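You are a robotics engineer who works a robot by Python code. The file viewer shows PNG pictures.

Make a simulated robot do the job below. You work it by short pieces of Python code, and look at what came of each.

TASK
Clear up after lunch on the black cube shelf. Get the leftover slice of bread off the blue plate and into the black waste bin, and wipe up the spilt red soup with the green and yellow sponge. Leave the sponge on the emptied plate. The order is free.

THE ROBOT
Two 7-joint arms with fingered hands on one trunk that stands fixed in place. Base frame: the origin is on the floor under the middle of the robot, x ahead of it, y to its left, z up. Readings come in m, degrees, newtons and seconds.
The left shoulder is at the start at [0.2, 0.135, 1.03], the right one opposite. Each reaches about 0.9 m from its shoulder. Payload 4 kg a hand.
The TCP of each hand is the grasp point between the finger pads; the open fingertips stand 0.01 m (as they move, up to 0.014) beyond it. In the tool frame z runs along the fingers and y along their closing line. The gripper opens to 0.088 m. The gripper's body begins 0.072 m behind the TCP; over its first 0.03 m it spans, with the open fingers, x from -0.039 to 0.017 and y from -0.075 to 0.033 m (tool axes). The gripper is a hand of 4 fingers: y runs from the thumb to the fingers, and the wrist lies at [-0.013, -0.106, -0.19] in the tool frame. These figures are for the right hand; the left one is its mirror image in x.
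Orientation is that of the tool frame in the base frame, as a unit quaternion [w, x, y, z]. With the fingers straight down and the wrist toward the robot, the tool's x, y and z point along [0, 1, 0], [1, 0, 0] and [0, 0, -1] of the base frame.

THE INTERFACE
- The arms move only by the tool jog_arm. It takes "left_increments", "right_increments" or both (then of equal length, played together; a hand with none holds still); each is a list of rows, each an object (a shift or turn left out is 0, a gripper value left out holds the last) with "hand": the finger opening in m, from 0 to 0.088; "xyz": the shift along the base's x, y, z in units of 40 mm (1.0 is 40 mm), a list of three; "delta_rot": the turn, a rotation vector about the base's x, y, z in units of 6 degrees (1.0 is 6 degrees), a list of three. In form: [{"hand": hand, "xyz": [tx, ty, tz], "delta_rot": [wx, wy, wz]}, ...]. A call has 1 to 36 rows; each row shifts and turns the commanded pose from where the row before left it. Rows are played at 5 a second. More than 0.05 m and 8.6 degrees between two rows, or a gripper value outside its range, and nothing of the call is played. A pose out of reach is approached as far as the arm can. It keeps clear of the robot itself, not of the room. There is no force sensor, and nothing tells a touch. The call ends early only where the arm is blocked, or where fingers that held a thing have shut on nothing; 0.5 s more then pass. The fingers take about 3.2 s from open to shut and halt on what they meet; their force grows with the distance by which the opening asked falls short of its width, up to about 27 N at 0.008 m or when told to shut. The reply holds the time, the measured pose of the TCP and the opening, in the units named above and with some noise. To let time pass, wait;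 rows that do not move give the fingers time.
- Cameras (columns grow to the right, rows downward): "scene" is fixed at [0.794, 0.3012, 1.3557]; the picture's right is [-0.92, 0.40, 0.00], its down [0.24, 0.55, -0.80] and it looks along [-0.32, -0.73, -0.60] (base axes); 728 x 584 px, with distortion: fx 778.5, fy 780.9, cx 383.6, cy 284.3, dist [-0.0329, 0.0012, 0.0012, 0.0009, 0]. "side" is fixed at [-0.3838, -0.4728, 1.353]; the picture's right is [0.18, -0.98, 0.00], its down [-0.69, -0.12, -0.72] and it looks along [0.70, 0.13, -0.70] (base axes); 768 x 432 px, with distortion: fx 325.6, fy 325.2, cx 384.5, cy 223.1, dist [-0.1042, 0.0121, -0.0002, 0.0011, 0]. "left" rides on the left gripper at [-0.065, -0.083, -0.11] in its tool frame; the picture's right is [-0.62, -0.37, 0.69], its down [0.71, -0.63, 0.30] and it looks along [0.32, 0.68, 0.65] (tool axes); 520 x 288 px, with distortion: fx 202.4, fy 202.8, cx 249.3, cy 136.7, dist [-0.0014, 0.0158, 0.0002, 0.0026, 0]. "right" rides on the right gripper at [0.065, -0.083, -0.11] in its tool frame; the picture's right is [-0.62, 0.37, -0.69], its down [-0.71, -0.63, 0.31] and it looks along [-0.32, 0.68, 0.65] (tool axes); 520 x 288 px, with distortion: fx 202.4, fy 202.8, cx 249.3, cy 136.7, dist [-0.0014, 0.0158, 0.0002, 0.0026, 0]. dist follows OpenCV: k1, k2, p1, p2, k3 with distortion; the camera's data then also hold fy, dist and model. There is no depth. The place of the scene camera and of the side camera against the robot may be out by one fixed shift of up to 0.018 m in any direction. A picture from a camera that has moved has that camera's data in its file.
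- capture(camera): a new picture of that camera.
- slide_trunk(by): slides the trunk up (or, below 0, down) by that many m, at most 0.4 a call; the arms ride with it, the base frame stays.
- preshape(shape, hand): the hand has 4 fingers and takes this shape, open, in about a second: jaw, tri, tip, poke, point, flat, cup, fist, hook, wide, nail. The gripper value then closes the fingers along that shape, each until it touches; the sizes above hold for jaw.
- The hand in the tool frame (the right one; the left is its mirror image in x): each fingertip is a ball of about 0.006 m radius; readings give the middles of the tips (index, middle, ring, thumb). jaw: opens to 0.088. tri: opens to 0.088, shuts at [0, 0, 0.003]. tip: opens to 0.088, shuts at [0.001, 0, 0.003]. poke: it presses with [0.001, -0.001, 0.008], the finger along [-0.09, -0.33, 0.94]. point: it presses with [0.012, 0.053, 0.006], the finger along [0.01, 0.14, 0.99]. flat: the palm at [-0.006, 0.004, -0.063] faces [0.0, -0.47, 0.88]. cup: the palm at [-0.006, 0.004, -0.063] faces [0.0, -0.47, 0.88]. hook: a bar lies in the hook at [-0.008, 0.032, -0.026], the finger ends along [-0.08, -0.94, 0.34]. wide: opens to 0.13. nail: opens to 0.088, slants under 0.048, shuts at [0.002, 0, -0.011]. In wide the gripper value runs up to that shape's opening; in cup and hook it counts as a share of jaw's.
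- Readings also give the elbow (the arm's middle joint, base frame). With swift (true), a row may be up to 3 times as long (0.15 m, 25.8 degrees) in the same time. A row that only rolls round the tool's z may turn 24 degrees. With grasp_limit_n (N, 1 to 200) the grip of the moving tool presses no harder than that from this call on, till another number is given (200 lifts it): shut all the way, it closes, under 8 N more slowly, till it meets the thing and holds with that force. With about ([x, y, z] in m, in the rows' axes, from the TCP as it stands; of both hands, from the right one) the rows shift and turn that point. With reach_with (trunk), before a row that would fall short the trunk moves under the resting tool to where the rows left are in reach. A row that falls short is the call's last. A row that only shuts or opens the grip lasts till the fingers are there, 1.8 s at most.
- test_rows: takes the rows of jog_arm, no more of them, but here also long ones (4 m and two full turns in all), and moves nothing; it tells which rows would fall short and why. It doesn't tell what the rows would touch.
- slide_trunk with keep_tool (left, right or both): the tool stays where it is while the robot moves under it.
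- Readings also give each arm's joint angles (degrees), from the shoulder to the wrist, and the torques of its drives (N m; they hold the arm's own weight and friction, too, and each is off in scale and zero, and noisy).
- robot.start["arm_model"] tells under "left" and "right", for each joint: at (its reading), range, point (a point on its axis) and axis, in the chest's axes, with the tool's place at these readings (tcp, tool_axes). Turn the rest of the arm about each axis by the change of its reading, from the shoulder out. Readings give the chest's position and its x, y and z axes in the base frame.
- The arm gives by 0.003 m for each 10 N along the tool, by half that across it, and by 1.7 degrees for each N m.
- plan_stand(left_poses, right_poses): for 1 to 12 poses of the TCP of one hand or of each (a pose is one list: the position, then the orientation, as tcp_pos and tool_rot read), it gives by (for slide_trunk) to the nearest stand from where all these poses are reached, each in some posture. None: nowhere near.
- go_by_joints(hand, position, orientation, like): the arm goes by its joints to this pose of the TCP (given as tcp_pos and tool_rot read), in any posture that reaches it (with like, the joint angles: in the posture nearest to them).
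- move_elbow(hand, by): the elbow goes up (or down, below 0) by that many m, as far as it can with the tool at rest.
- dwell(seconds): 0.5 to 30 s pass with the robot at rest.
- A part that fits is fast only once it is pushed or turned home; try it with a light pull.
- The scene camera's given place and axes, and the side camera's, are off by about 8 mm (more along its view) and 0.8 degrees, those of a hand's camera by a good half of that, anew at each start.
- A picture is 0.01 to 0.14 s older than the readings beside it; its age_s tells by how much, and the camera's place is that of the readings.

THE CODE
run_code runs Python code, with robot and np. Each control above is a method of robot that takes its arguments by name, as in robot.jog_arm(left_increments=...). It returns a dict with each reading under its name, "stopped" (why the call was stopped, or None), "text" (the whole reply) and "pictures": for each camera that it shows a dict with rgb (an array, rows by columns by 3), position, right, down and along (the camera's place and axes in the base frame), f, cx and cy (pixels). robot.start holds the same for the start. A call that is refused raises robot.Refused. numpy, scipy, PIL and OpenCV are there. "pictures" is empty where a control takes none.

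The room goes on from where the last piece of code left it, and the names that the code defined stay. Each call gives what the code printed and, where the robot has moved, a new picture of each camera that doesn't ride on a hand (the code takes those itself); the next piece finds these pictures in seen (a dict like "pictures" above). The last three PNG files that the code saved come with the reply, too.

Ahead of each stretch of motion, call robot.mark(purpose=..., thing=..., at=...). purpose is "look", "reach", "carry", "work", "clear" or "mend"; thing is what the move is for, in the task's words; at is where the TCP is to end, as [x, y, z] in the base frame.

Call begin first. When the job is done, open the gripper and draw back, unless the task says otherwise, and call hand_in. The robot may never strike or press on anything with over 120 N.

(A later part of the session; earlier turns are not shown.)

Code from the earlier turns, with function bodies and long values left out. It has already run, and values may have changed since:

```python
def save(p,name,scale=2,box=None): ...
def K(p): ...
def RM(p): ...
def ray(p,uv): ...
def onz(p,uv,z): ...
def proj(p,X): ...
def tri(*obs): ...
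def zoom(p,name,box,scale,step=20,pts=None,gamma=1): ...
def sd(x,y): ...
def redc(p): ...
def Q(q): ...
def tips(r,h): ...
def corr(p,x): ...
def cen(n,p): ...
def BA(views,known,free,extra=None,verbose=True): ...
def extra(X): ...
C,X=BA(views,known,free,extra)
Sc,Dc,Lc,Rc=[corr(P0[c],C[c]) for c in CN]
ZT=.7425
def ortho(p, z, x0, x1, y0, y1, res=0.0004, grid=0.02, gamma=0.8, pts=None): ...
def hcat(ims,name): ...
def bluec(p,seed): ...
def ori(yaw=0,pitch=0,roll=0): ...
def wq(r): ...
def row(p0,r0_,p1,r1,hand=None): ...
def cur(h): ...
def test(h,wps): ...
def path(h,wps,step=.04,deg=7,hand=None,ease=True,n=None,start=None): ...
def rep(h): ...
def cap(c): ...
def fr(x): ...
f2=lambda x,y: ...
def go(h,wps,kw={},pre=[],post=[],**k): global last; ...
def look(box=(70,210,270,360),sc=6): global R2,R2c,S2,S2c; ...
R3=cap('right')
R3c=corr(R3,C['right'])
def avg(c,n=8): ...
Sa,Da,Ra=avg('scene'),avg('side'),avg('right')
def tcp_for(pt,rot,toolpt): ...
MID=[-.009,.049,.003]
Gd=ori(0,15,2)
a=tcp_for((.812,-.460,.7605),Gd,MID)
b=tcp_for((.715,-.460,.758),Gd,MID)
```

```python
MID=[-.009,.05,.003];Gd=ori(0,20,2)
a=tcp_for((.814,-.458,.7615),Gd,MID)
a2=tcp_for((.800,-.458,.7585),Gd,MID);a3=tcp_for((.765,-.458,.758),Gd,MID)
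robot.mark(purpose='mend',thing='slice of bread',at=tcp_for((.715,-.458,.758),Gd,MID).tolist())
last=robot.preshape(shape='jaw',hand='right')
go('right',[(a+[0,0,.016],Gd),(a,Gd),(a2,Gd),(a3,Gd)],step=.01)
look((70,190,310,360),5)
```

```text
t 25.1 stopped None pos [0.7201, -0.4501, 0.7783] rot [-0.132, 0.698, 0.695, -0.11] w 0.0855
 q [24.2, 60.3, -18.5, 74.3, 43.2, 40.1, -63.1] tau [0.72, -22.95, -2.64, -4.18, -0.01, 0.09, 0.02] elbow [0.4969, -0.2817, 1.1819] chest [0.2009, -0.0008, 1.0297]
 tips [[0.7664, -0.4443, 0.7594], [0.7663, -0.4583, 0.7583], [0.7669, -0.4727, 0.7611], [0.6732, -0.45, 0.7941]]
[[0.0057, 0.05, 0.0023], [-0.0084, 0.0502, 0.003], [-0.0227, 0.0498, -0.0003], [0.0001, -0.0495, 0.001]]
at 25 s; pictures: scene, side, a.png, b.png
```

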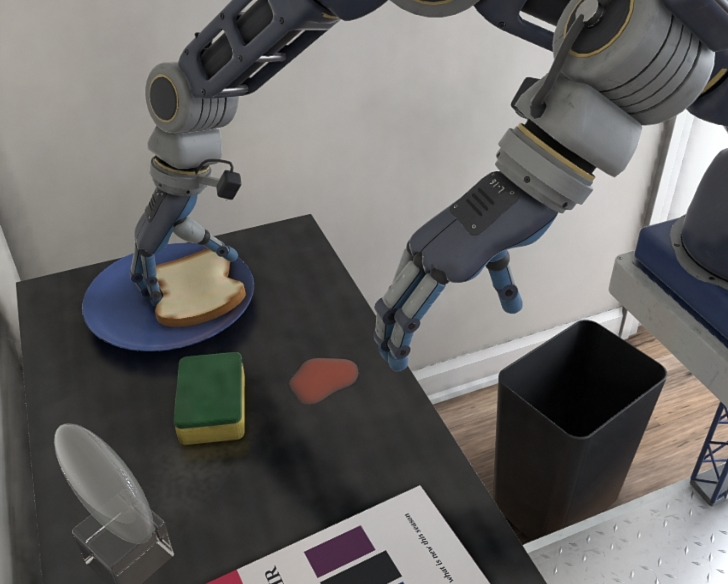

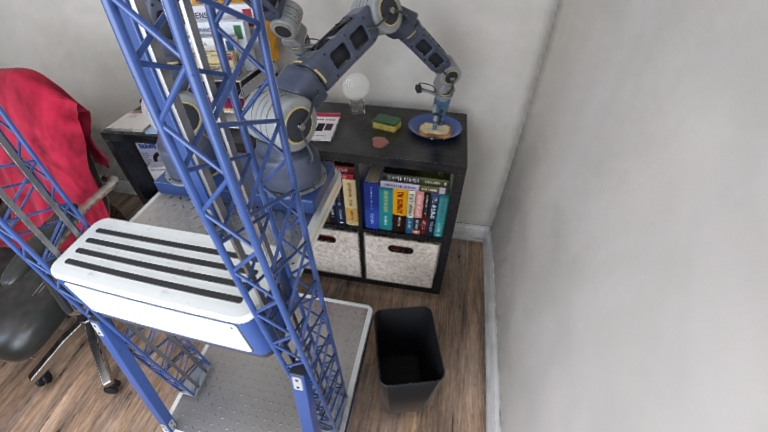

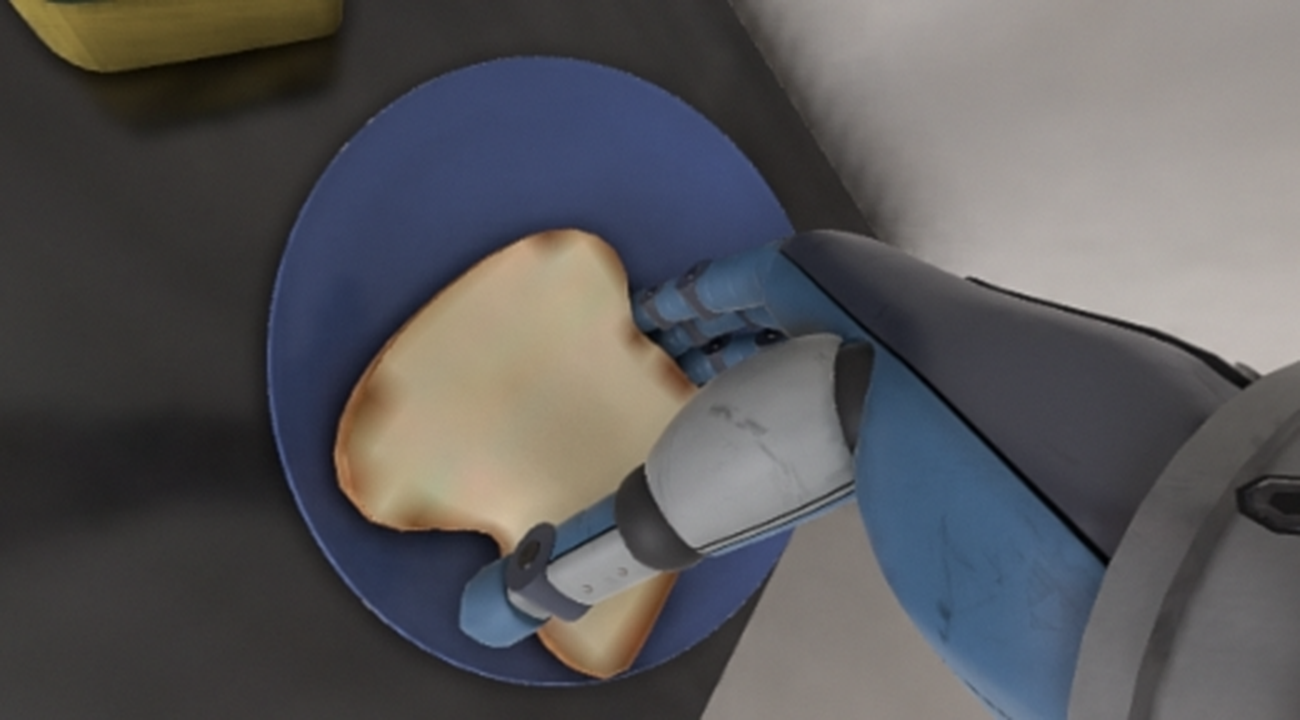

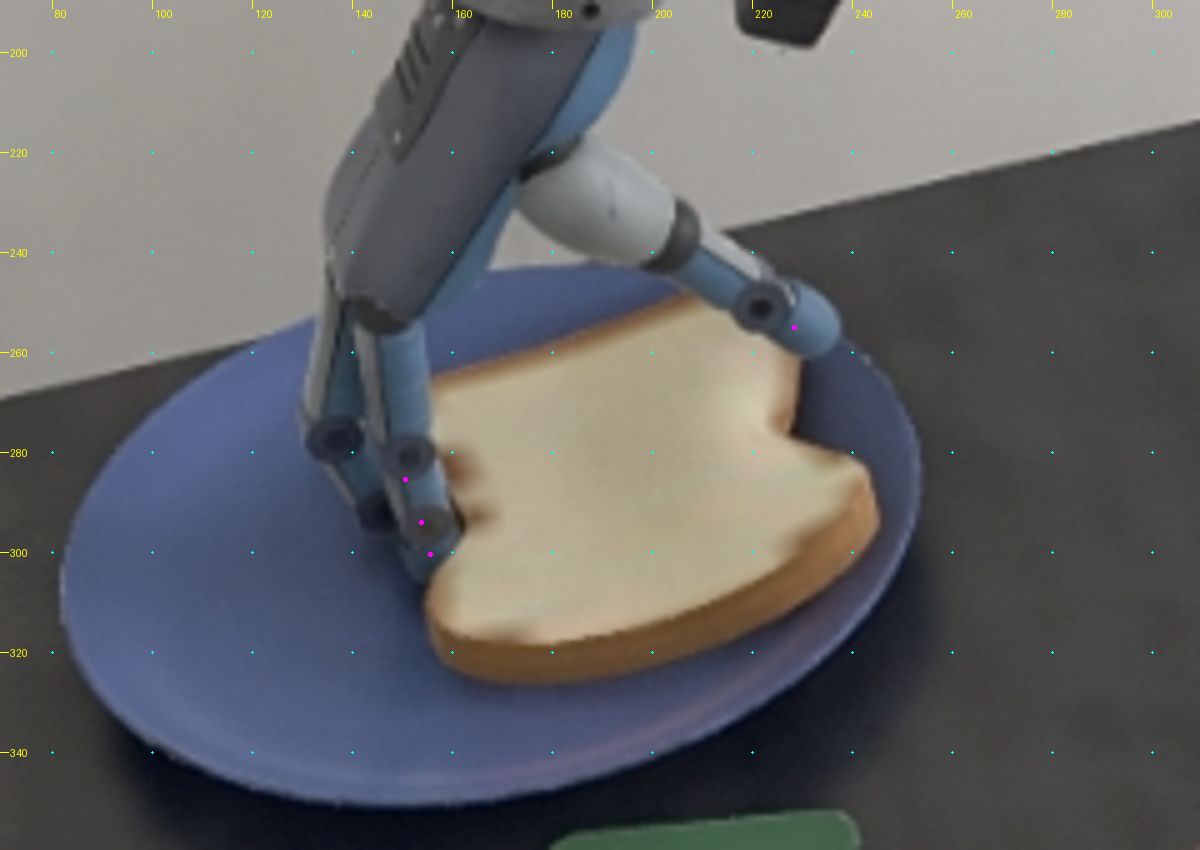

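```python
Gd2=ori(0,22,2)
go('right',[(tcp_for((.718,-.457,.760),Gd2,MID),Gd2)],step=.01)
look((70,190,310,360),5)
```

```text
t 27.1 stopped None pos [0.6706, -0.4484, 0.7811] rot [-0.147, 0.698, 0.69, -0.122] w 0.0851
 q [25.7, 55.5, -17.8, 84.3, 42.7, 37.3, -66.9] tau [1.02, -22.07, -2.44, -4.14, -0.02, 0.06, -0.04] elbow [0.4846, -0.2817, 1.2039] chest [0.2008, -0.0009, 1.0297]
 tips [[0.7162, -0.4428, 0.7605], [0.7159, -0.4569, 0.7593], [0.7165, -0.4713, 0.762], [0.6243, -0.448, 0.7987]]
[[0.0057, 0.05, 0.0023], [-0.0084, 0.0502, 0.003], [-0.0227, 0.0498, -0.0003], [0.0001, -0.0495, 0.001]]
at 27 s; pictures: scene, side, a.png, b.png
```

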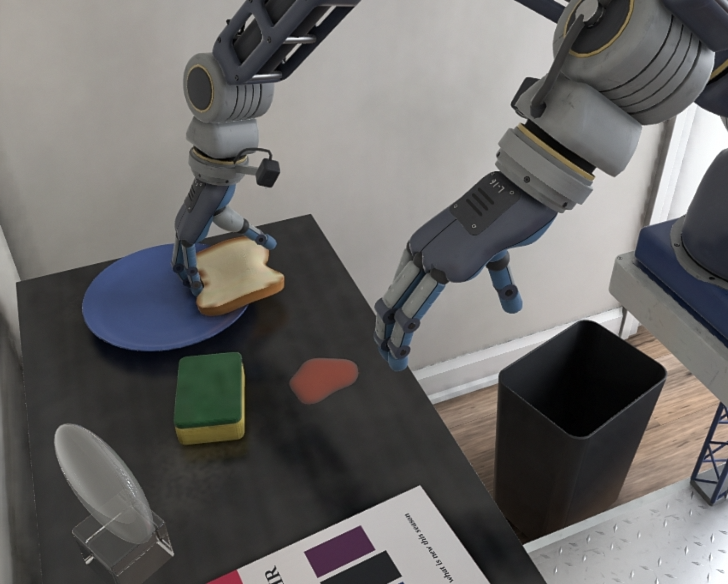

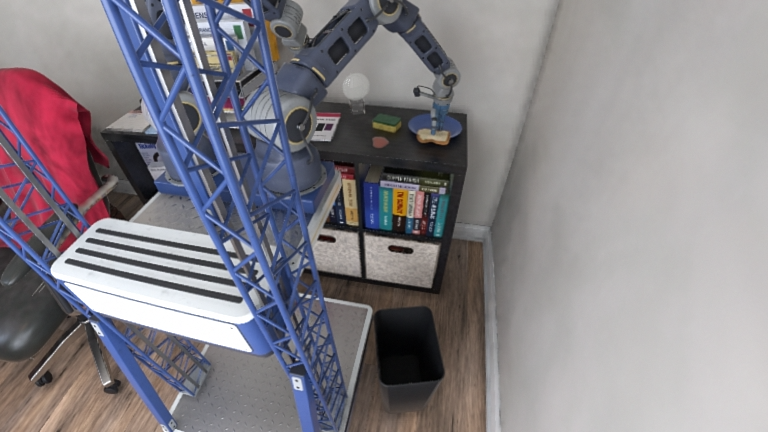

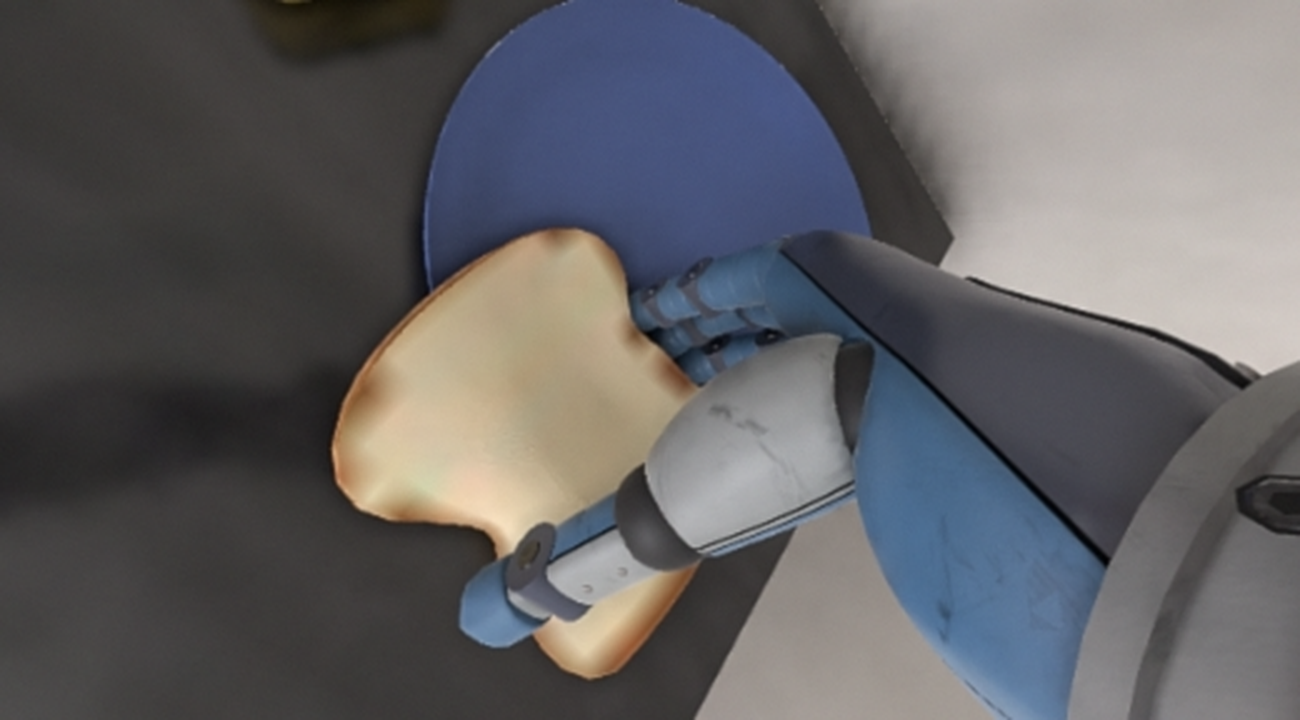

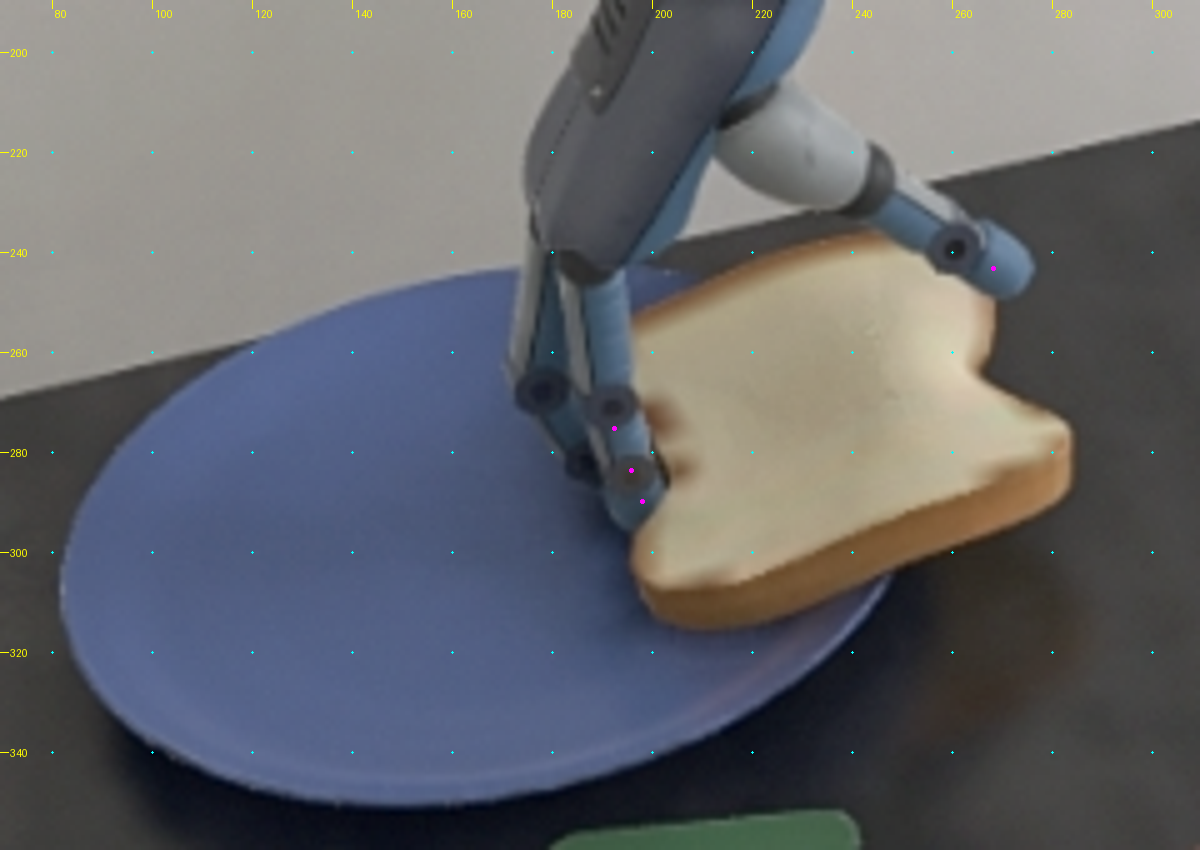

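```python
Sa,Da,Ra=avg('scene'),avg('side'),avg('right')
for n,a,b in [('spot1',(204.5,283.3),(637,340)),('spot2',(200.5,273),(678,380)),('notch',(265,264),(492,533)),('spot near+',(270,286),(372,385)),('spot far+',(210,306.5),(557,236)),('lobe+',(277,273),(388,510))]:
    print(n,tri((Sa,a),(Ra,f2(*b))))
hcat([ortho(p,.779,.58,.78,-.55,-.35,res=.00045) for p in (Sa,Ra,Da)],'a.png')
zoom(Da,'b.png',(400,105,470,155),16,10)
```

```text
spot1 (array([ 0.7068, -0.447 ,  0.7641]), array([0.0001, 0.0001]))
spot2 (array([ 0.7072, -0.4674,  0.7654]), array([0.0002, 0.0002]))
notch (array([ 0.6322, -0.4472,  0.7705]), array([0.0007, 0.0007]))
spot near+ (array([ 0.6405, -0.3975,  0.7757]), array([0.001, 0.001]))
spot far+ (array([ 0.7107, -0.4041,  0.763 ]), array([0.0002, 0.0002]))
lobe+ (array([ 0.6231, -0.4218,  0.7722]), array([0.0007, 0.0007]))
at 27 s; pictures: a.png, b.png
```

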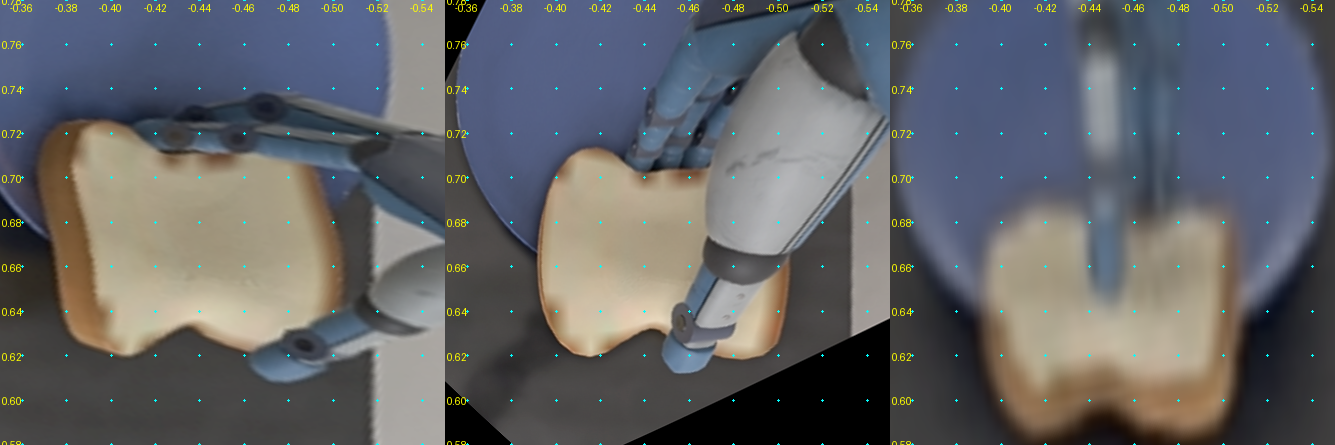

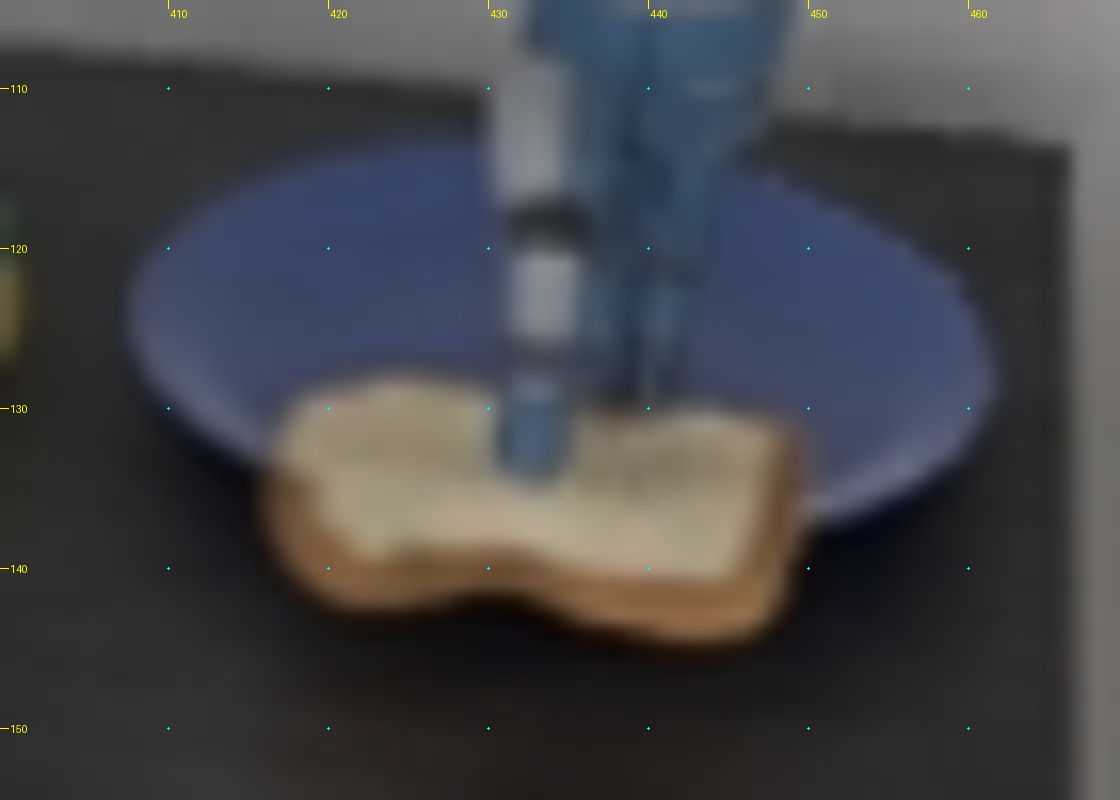

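```python
robot.mark(purpose='reach',thing='slice of bread',at=[.648,-.478,.781])
Gp=ori(0,-67)
rows,_=path('right',[((.681,-.449,.788),ori(0,17,1)),((.678,-.455,.815),ori(0,0)),((.622,-.470,.825),ori(0,-38)),((.597,-.478,.786),Gp)],start=cur('right'),step=.02,deg=7.5)
for r_ in rows[5:]: r_['hand']=.045
print(len(rows));print(robot.test_rows(right_increments=rows)['text'])
last=robot.jog_arm(right_increments=rows);rep('right')
look((150,180,390,350),5)
```

```text
14
every row is in reach
right fingertips at the last pose, as now bent (base frame): [[0.619, -0.472, 0.83], [0.62, -0.486, 0.83], [0.617, -0.5, 0.831], [0.579, -0.477, 0.739]]
t 30.4 stopped None pos [0.5962, -0.477, 0.7838] rot [0.389, 0.591, 0.591, 0.387] w 0.045
 q [51.2, 76.9, -13.3, 104.0, 128.1, 114.4, -172.4] tau [0.82, -20.47, -0.87, -1.33, -0.08, 0.69, -0.01] elbow [0.4182, -0.421, 1.0751] chest [0.2006, -0.001, 1.0295]
 tips [[0.6107, -0.4721, 0.8082], [0.6103, -0.487, 0.8099], [0.6074, -0.4997, 0.8106], [0.5873, -0.4769, 0.7557]]
[[0.0049, 0.0282, 0.0036], [-0.01, 0.0295, 0.0026], [-0.0227, 0.029, -0.0003], [0.0002, -0.0293, 0.003]]
at 30 s; pictures: scene, side, a.png, b.png
```

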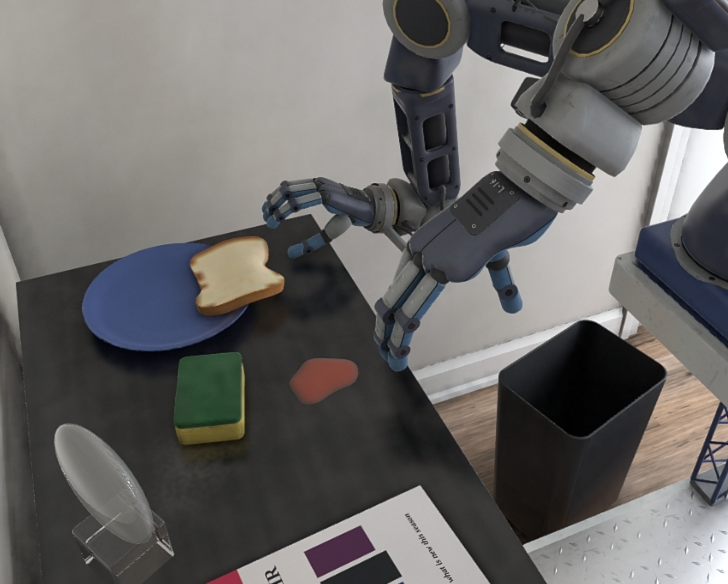

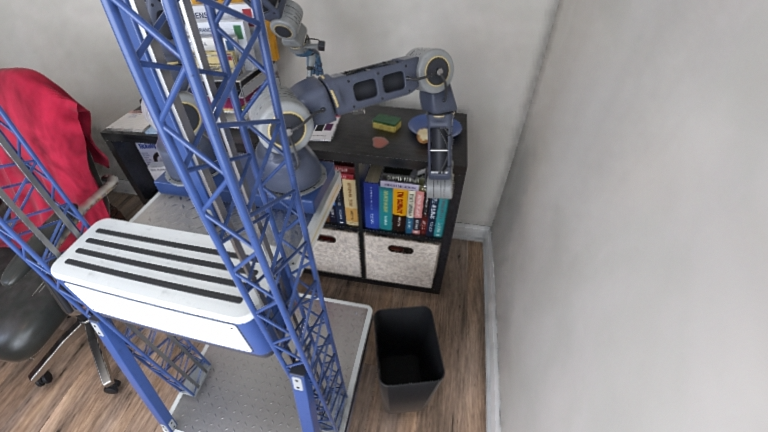

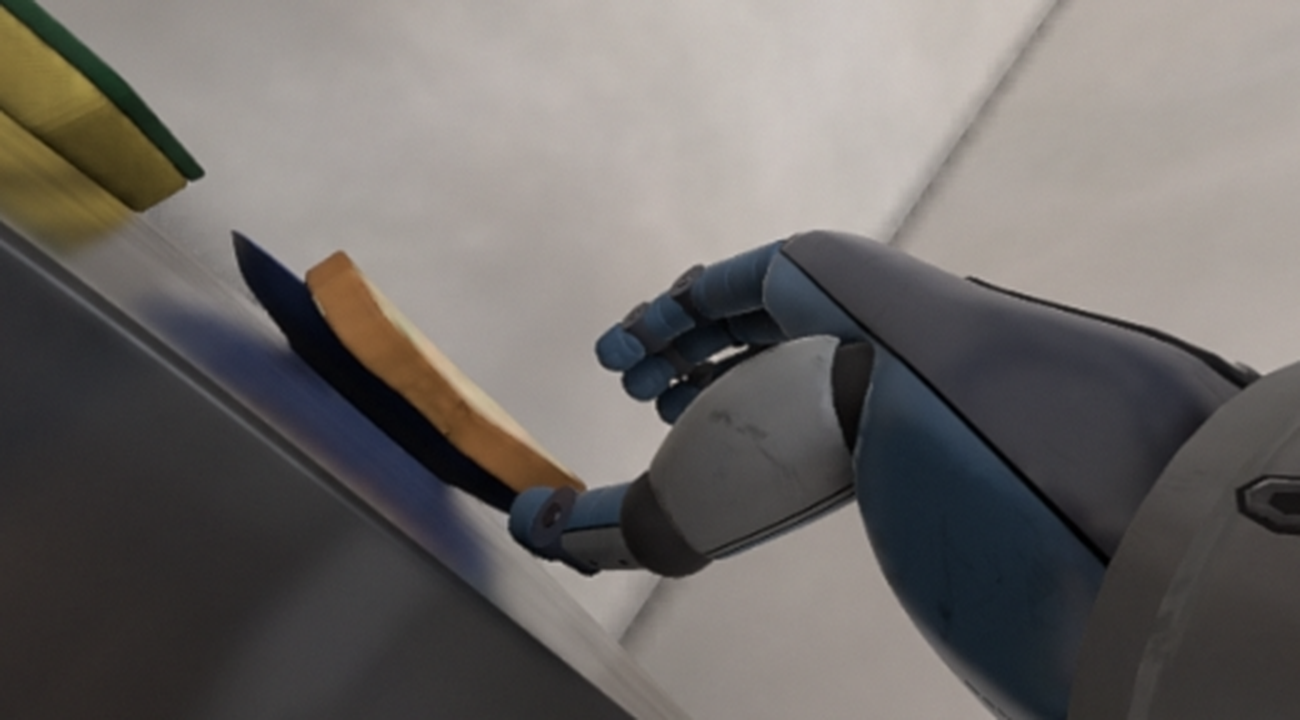

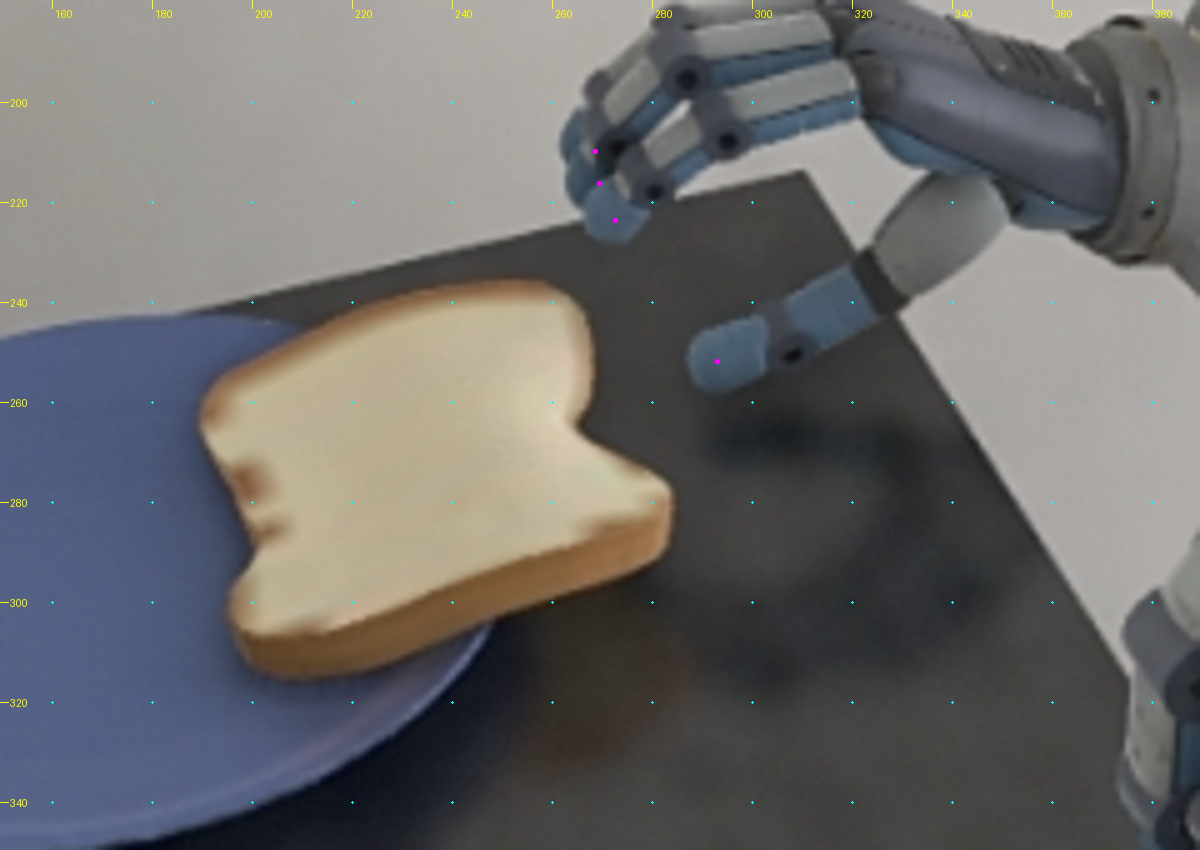

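```python
Sa,Ra=avg('scene'),avg('right')
def onx(p,uv,x):
    o,d=ray(p,uv); return o+d*(x-o[0])/d[0]
def ony(p,uv,y):
    o,d=ray(p,uv); return o+d*(y-o[1])/d[1]
print('cam',Ra['position'])
for uv in [(0,222),(300,452),(635,718)]: print('front edge',onx(Ra,f2(*uv),.5324))
for uv in [(350,352),(400,392),(445,432),(480,466),(510,488)]: print('bread bottom',onx(Ra,f2(*uv),.619))
for uv in [(370,290),(420,355),(470,403),(520,440),(570,473)]: print('bread top',onx(Ra,f2(*uv),.619))
for uv in [(293,258),(326,242),(345,229),(360,224),(376,233)]: print('hand under',ony(Sa,uv,-.477))
hcat([ortho(Sa,.774,.58,.78,-.55,-.35,res=.0003)],'a.png')
zoom(Ra,'b.png',(80,80,280,260),5,10,gamma=.6,pts=proj(Ra,[[x,-.477,ZT] for x in(.55,.57,.587,.62,.65)]))
test('right',[((.650,-.478,.781),Gp),((.643,-.478,.770),ori(0,-60))])
```

```text
cam [ 0.4682 -0.4183  0.7529]
front edge [ 0.5324 -0.3925  0.7439]
front edge [ 0.5324 -0.4227  0.7436]
front edge [ 0.5324 -0.4811  0.7434]
bread bottom [ 0.619  -0.4185  0.7563]
bread bottom [ 0.619  -0.4348  0.7573]
bread bottom [ 0.619  -0.4515  0.7574]
bread bottom [ 0.619  -0.466   0.7569]
bread bottom [ 0.619  -0.4776  0.7579]
bread top [ 0.619  -0.4099  0.7713]
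bread top [ 0.619  -0.4312  0.768 ]
bread top [ 0.619  -0.4508  0.7678]
bread top [ 0.619  -0.4699  0.7701]
bread top [ 0.619  -0.4899  0.7734]
hand under [ 0.588  -0.477   0.7459]
hand under [ 0.5426 -0.477   0.7581]
hand under [ 0.516  -0.477   0.7711]
hand under [ 0.4951 -0.477   0.7733]
hand under [ 0.4729 -0.477   0.7529]
every row is in reach
right fingertips at the last pose, as now bent (base frame): [[0.661, -0.473, 0.794], [0.662, -0.487, 0.795], [0.659, -0.501, 0.797], [0.633, -0.478, 0.745]]
at 30 s; pictures: scene, side, a.png, b.png
```

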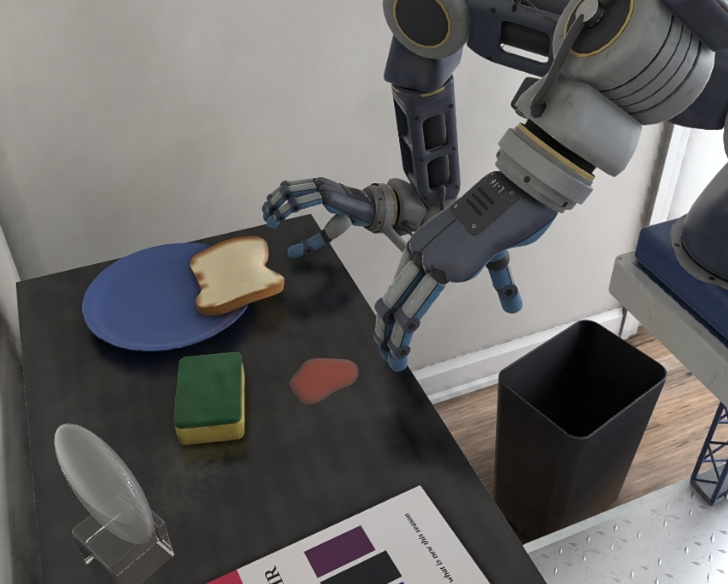

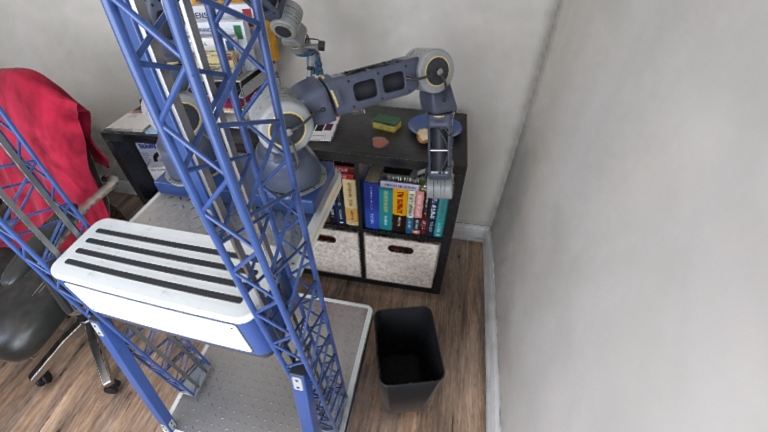

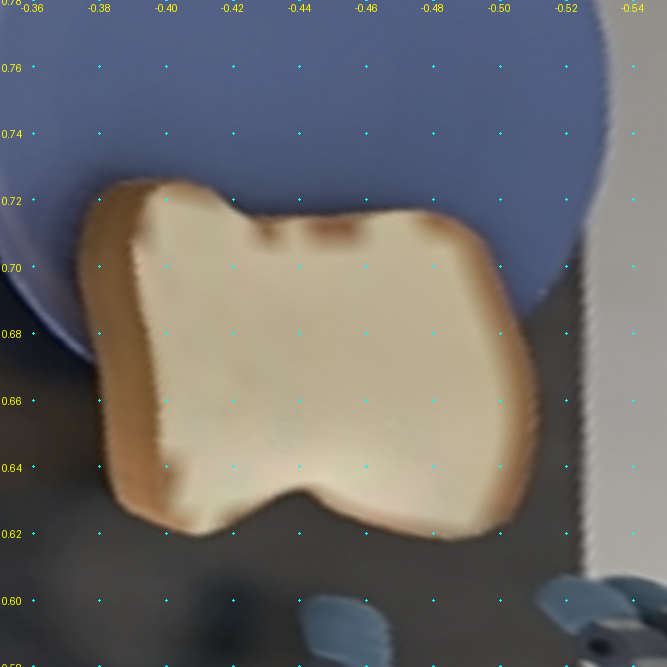

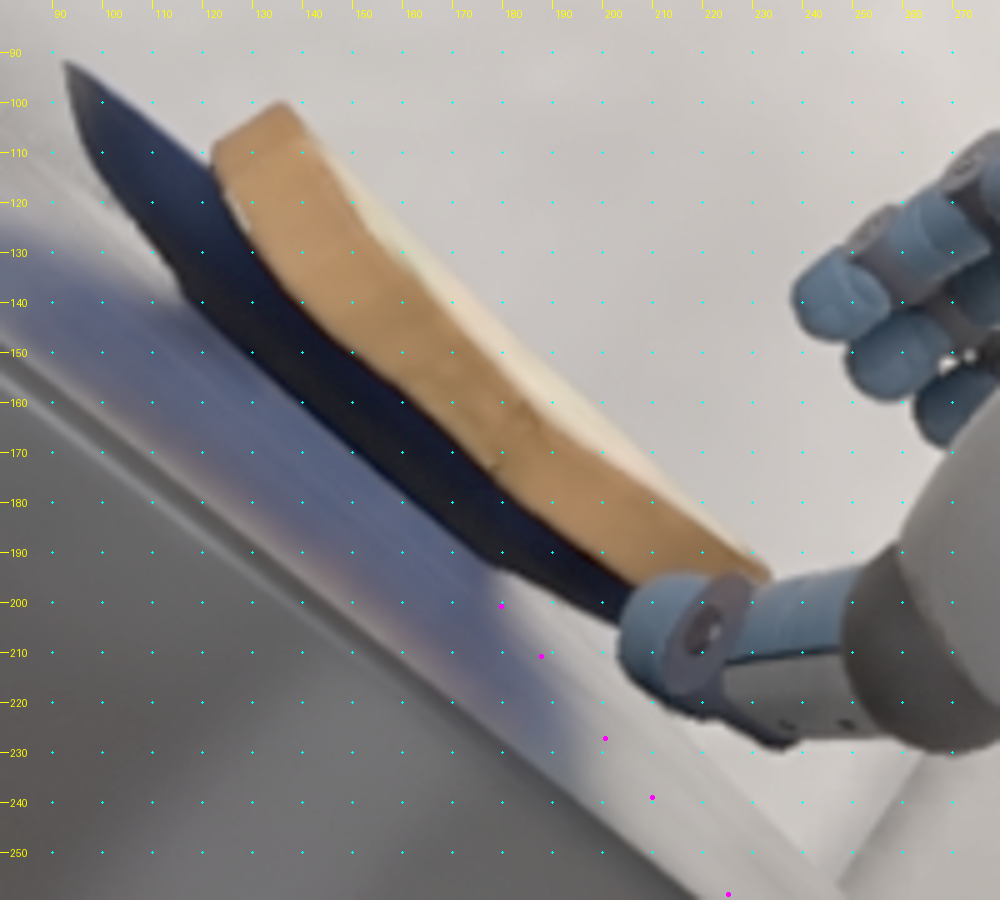

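```python
for uv in [(212,194.5),(221,195),(229,195),(204,212),(209,219),(217,223),(235,229.5)]: print('thumb',ony(Ra,uv,-.477))
go('right',[((.607,-.481,.7803),Gp),((.647,-.482,.7803),Gp)],step=.009)
look((150,180,390,350),5)
```

```text
thumb [ 0.6053 -0.477   0.7613]
thumb [ 0.5934 -0.477   0.7641]
thumb [ 0.5844 -0.477   0.7666]
thumb [ 0.5969 -0.477   0.7496]
thumb [ 0.5852 -0.477   0.7488]
thumb [ 0.5746 -0.477   0.7503]
thumb [ 0.5568 -0.477   0.7537]
t 32.4 stopped None pos [0.6492, -0.4824, 0.7829] rot [0.391, 0.59, 0.588, 0.392] w 0.045
 q [49.2, 77.8, -9.6, 97.2, 132.1, 108.1, -169.5] tau [0.24, -20.84, -0.77, -1.62, 0.07, 0.61, 0.04] elbow [0.4307, -0.4134, 1.0701] chest [0.2007, -0.001, 1.0294]
 tips [[0.6634, -0.4776, 0.8075], [0.663, -0.4925, 0.8091], [0.6601, -0.5052, 0.8097], [0.6406, -0.4821, 0.7547]]
[[0.0049, 0.0282, 0.0036], [-0.01, 0.0295, 0.0026], [-0.0227, 0.029, -0.0003], [0.0002, -0.0293, 0.003]]
at 32 s; pictures: scene, side, a.png, b.png
```

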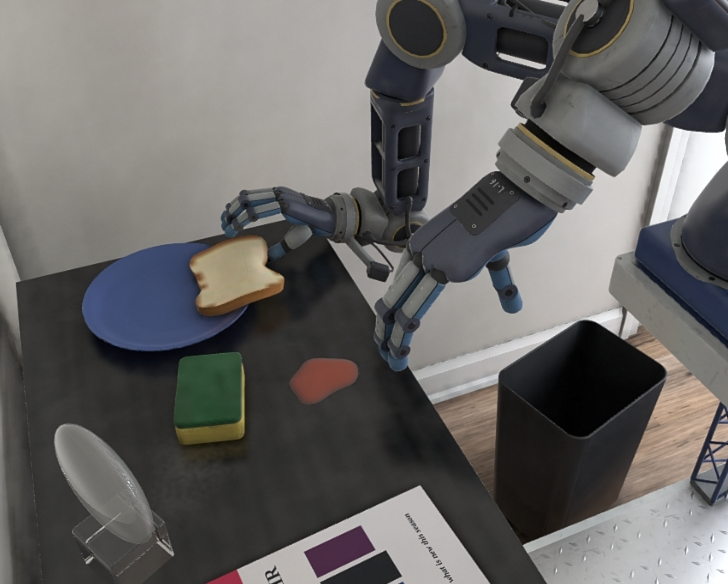

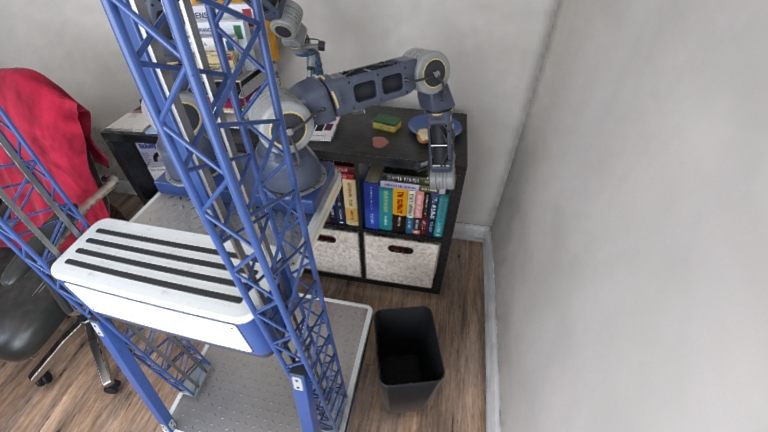

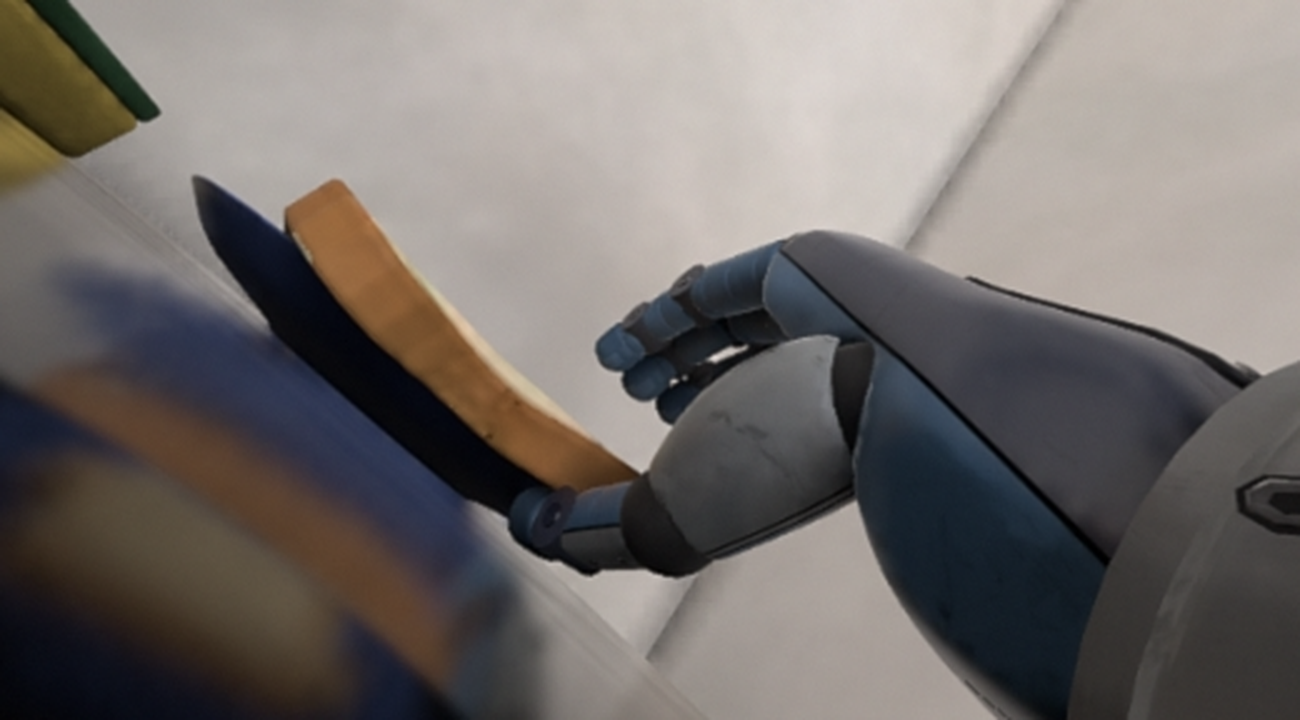

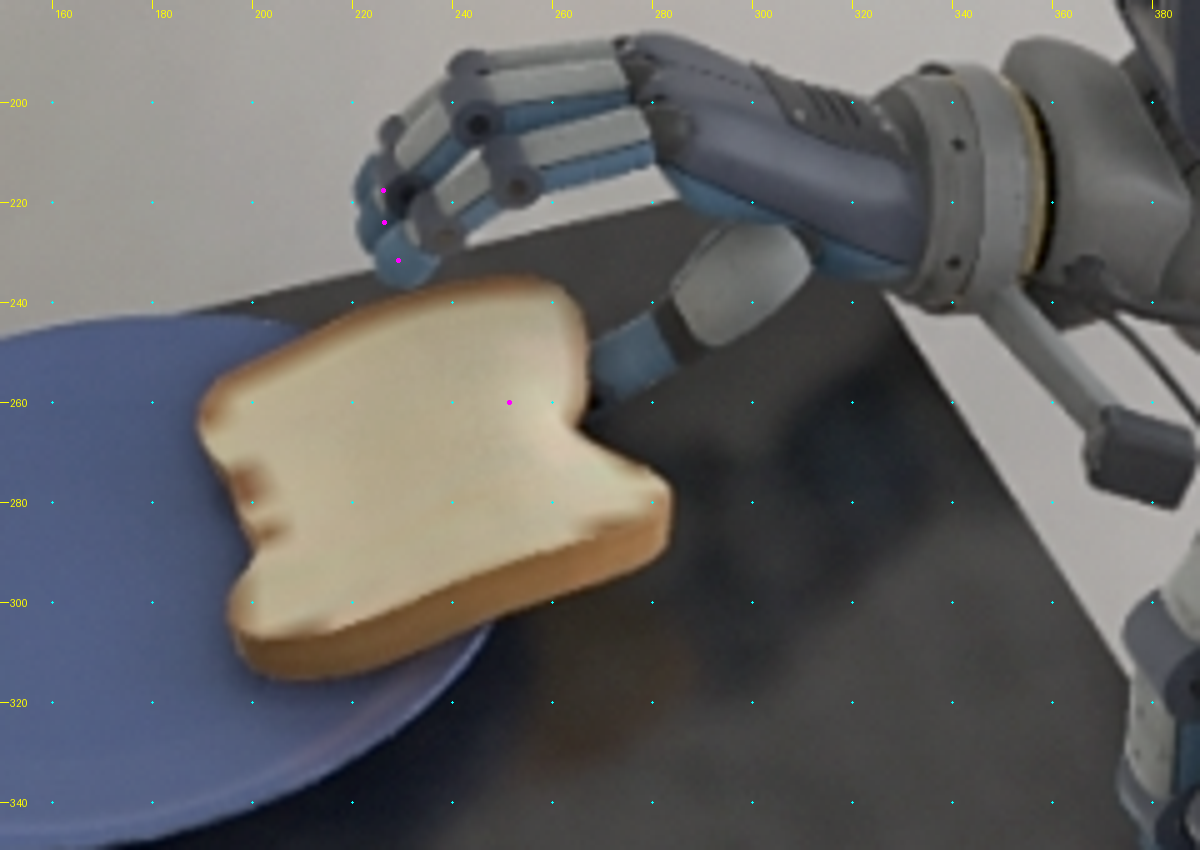

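```python
rows,_=path('right',[((.644,-.481,.775),ori(0,-60))],start=cur('right'),n=7)
for r_,w in zip(rows,np.linspace(.037,.004,7)): r_['hand']=float(w)
last=robot.jog_arm(right_increments=rows+[{'hand':.003}],grasp_limit_n=8);rep('right')
look((150,180,390,350),5)
```

```text
t 34.2 stopped None pos [0.6428, -0.4807, 0.7731] rot [0.354, 0.611, 0.614, 0.352] w 0.0059
 q [47.7, 75.2, -12.2, 100.5, 131.5, 103.0, -169.1] tau [0.66, -20.65, -1.34, -1.14, 0.06, 0.53, -0.05] elbow [0.4356, -0.4051, 1.0841] chest [0.2007, -0.001, 1.0294]
 tips [[0.6483, -0.4752, 0.7773], [0.6488, -0.4904, 0.7787], [0.6456, -0.5038, 0.7765], [0.6404, -0.4795, 0.7668]]
[[0.0055, 0.0064, 0.0027], [-0.0097, 0.0078, 0.0024], [-0.0231, 0.0042, 0.0007], [0.0012, -0.0066, 0.0011]]
at 34 s; pictures: scene, side, a.png, b.png
```

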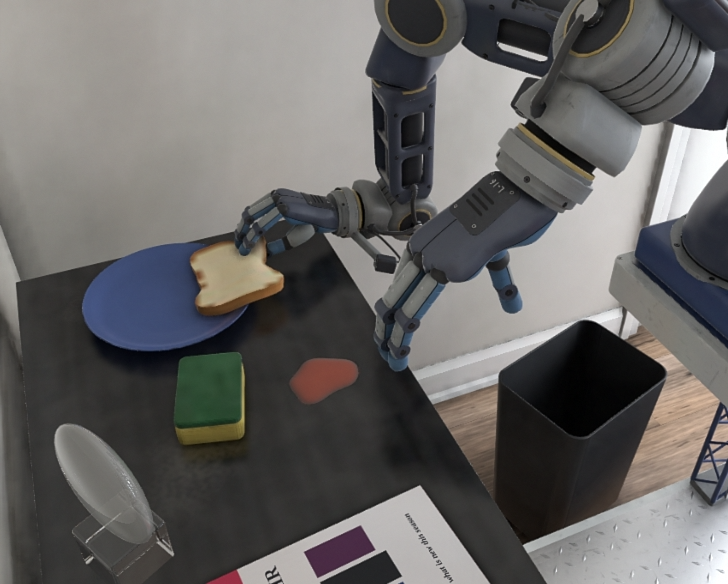

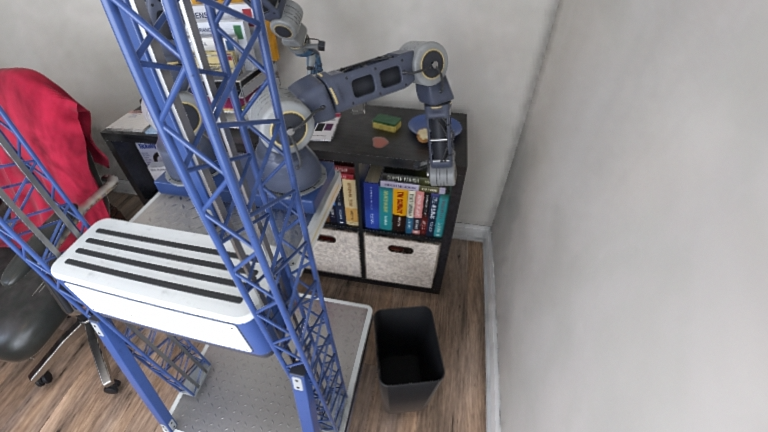

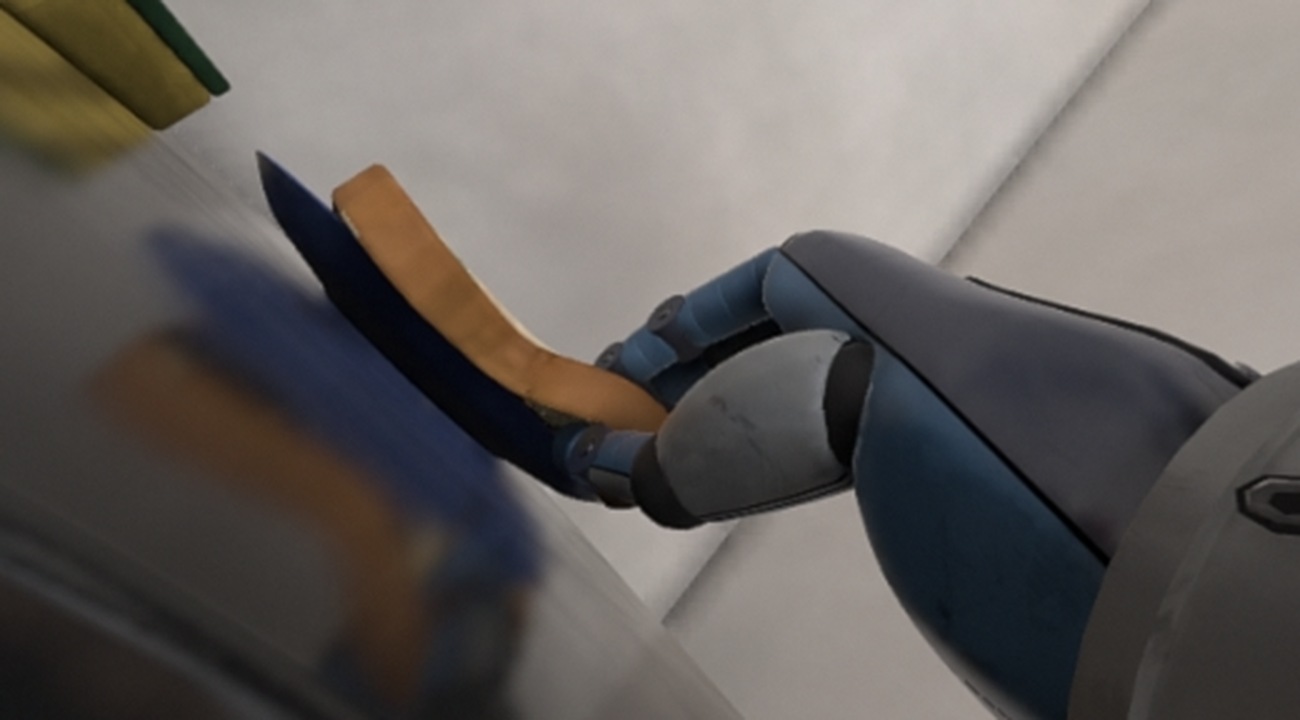

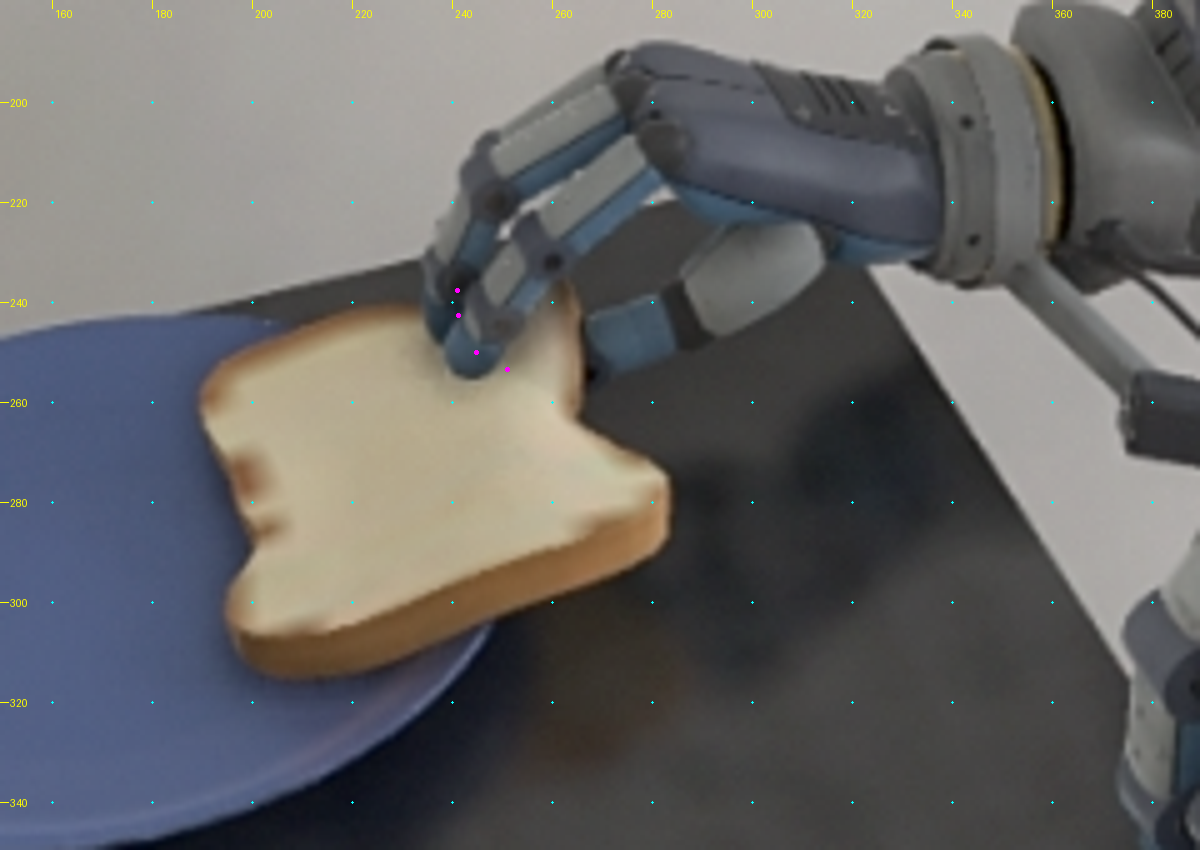

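```python
robot.mark(purpose='carry',thing='slice of bread',at=[.087,-.456,.40])
go('right',[((.645,-.480,.80),ori(0,-55)),((.665,-.475,.895),ori(0,-20))],step=.018,deg=6)
look((120,100,360,350),4)
```

```text
t 36.7 stopped None pos [0.6654, -0.475, 0.8952] rot [0.123, 0.697, 0.695, 0.123] w 0.0056
 q [29.6, 42.3, -26.7, 107.6, 109.5, 55.4, -135.0] tau [0.94, -18.53, -2.52, -3.34, 0.4, 0.54, -0.06] elbow [0.4249, -0.2817, 1.2738] chest [0.2007, -0.0009, 1.0294]
 tips [[0.6727, -0.4709, 0.895], [0.6719, -0.4836, 0.8961], [0.6683, -0.4977, 0.8953], [0.6597, -0.4744, 0.8914]]
[[0.0041, 0.0068, 0.0027], [-0.0086, 0.0064, 0.0014], [-0.0227, 0.0028, 0.0009], [0.0006, -0.0066, 0.0016]]
at 37 s; pictures: scene, side, a.png, b.png
```

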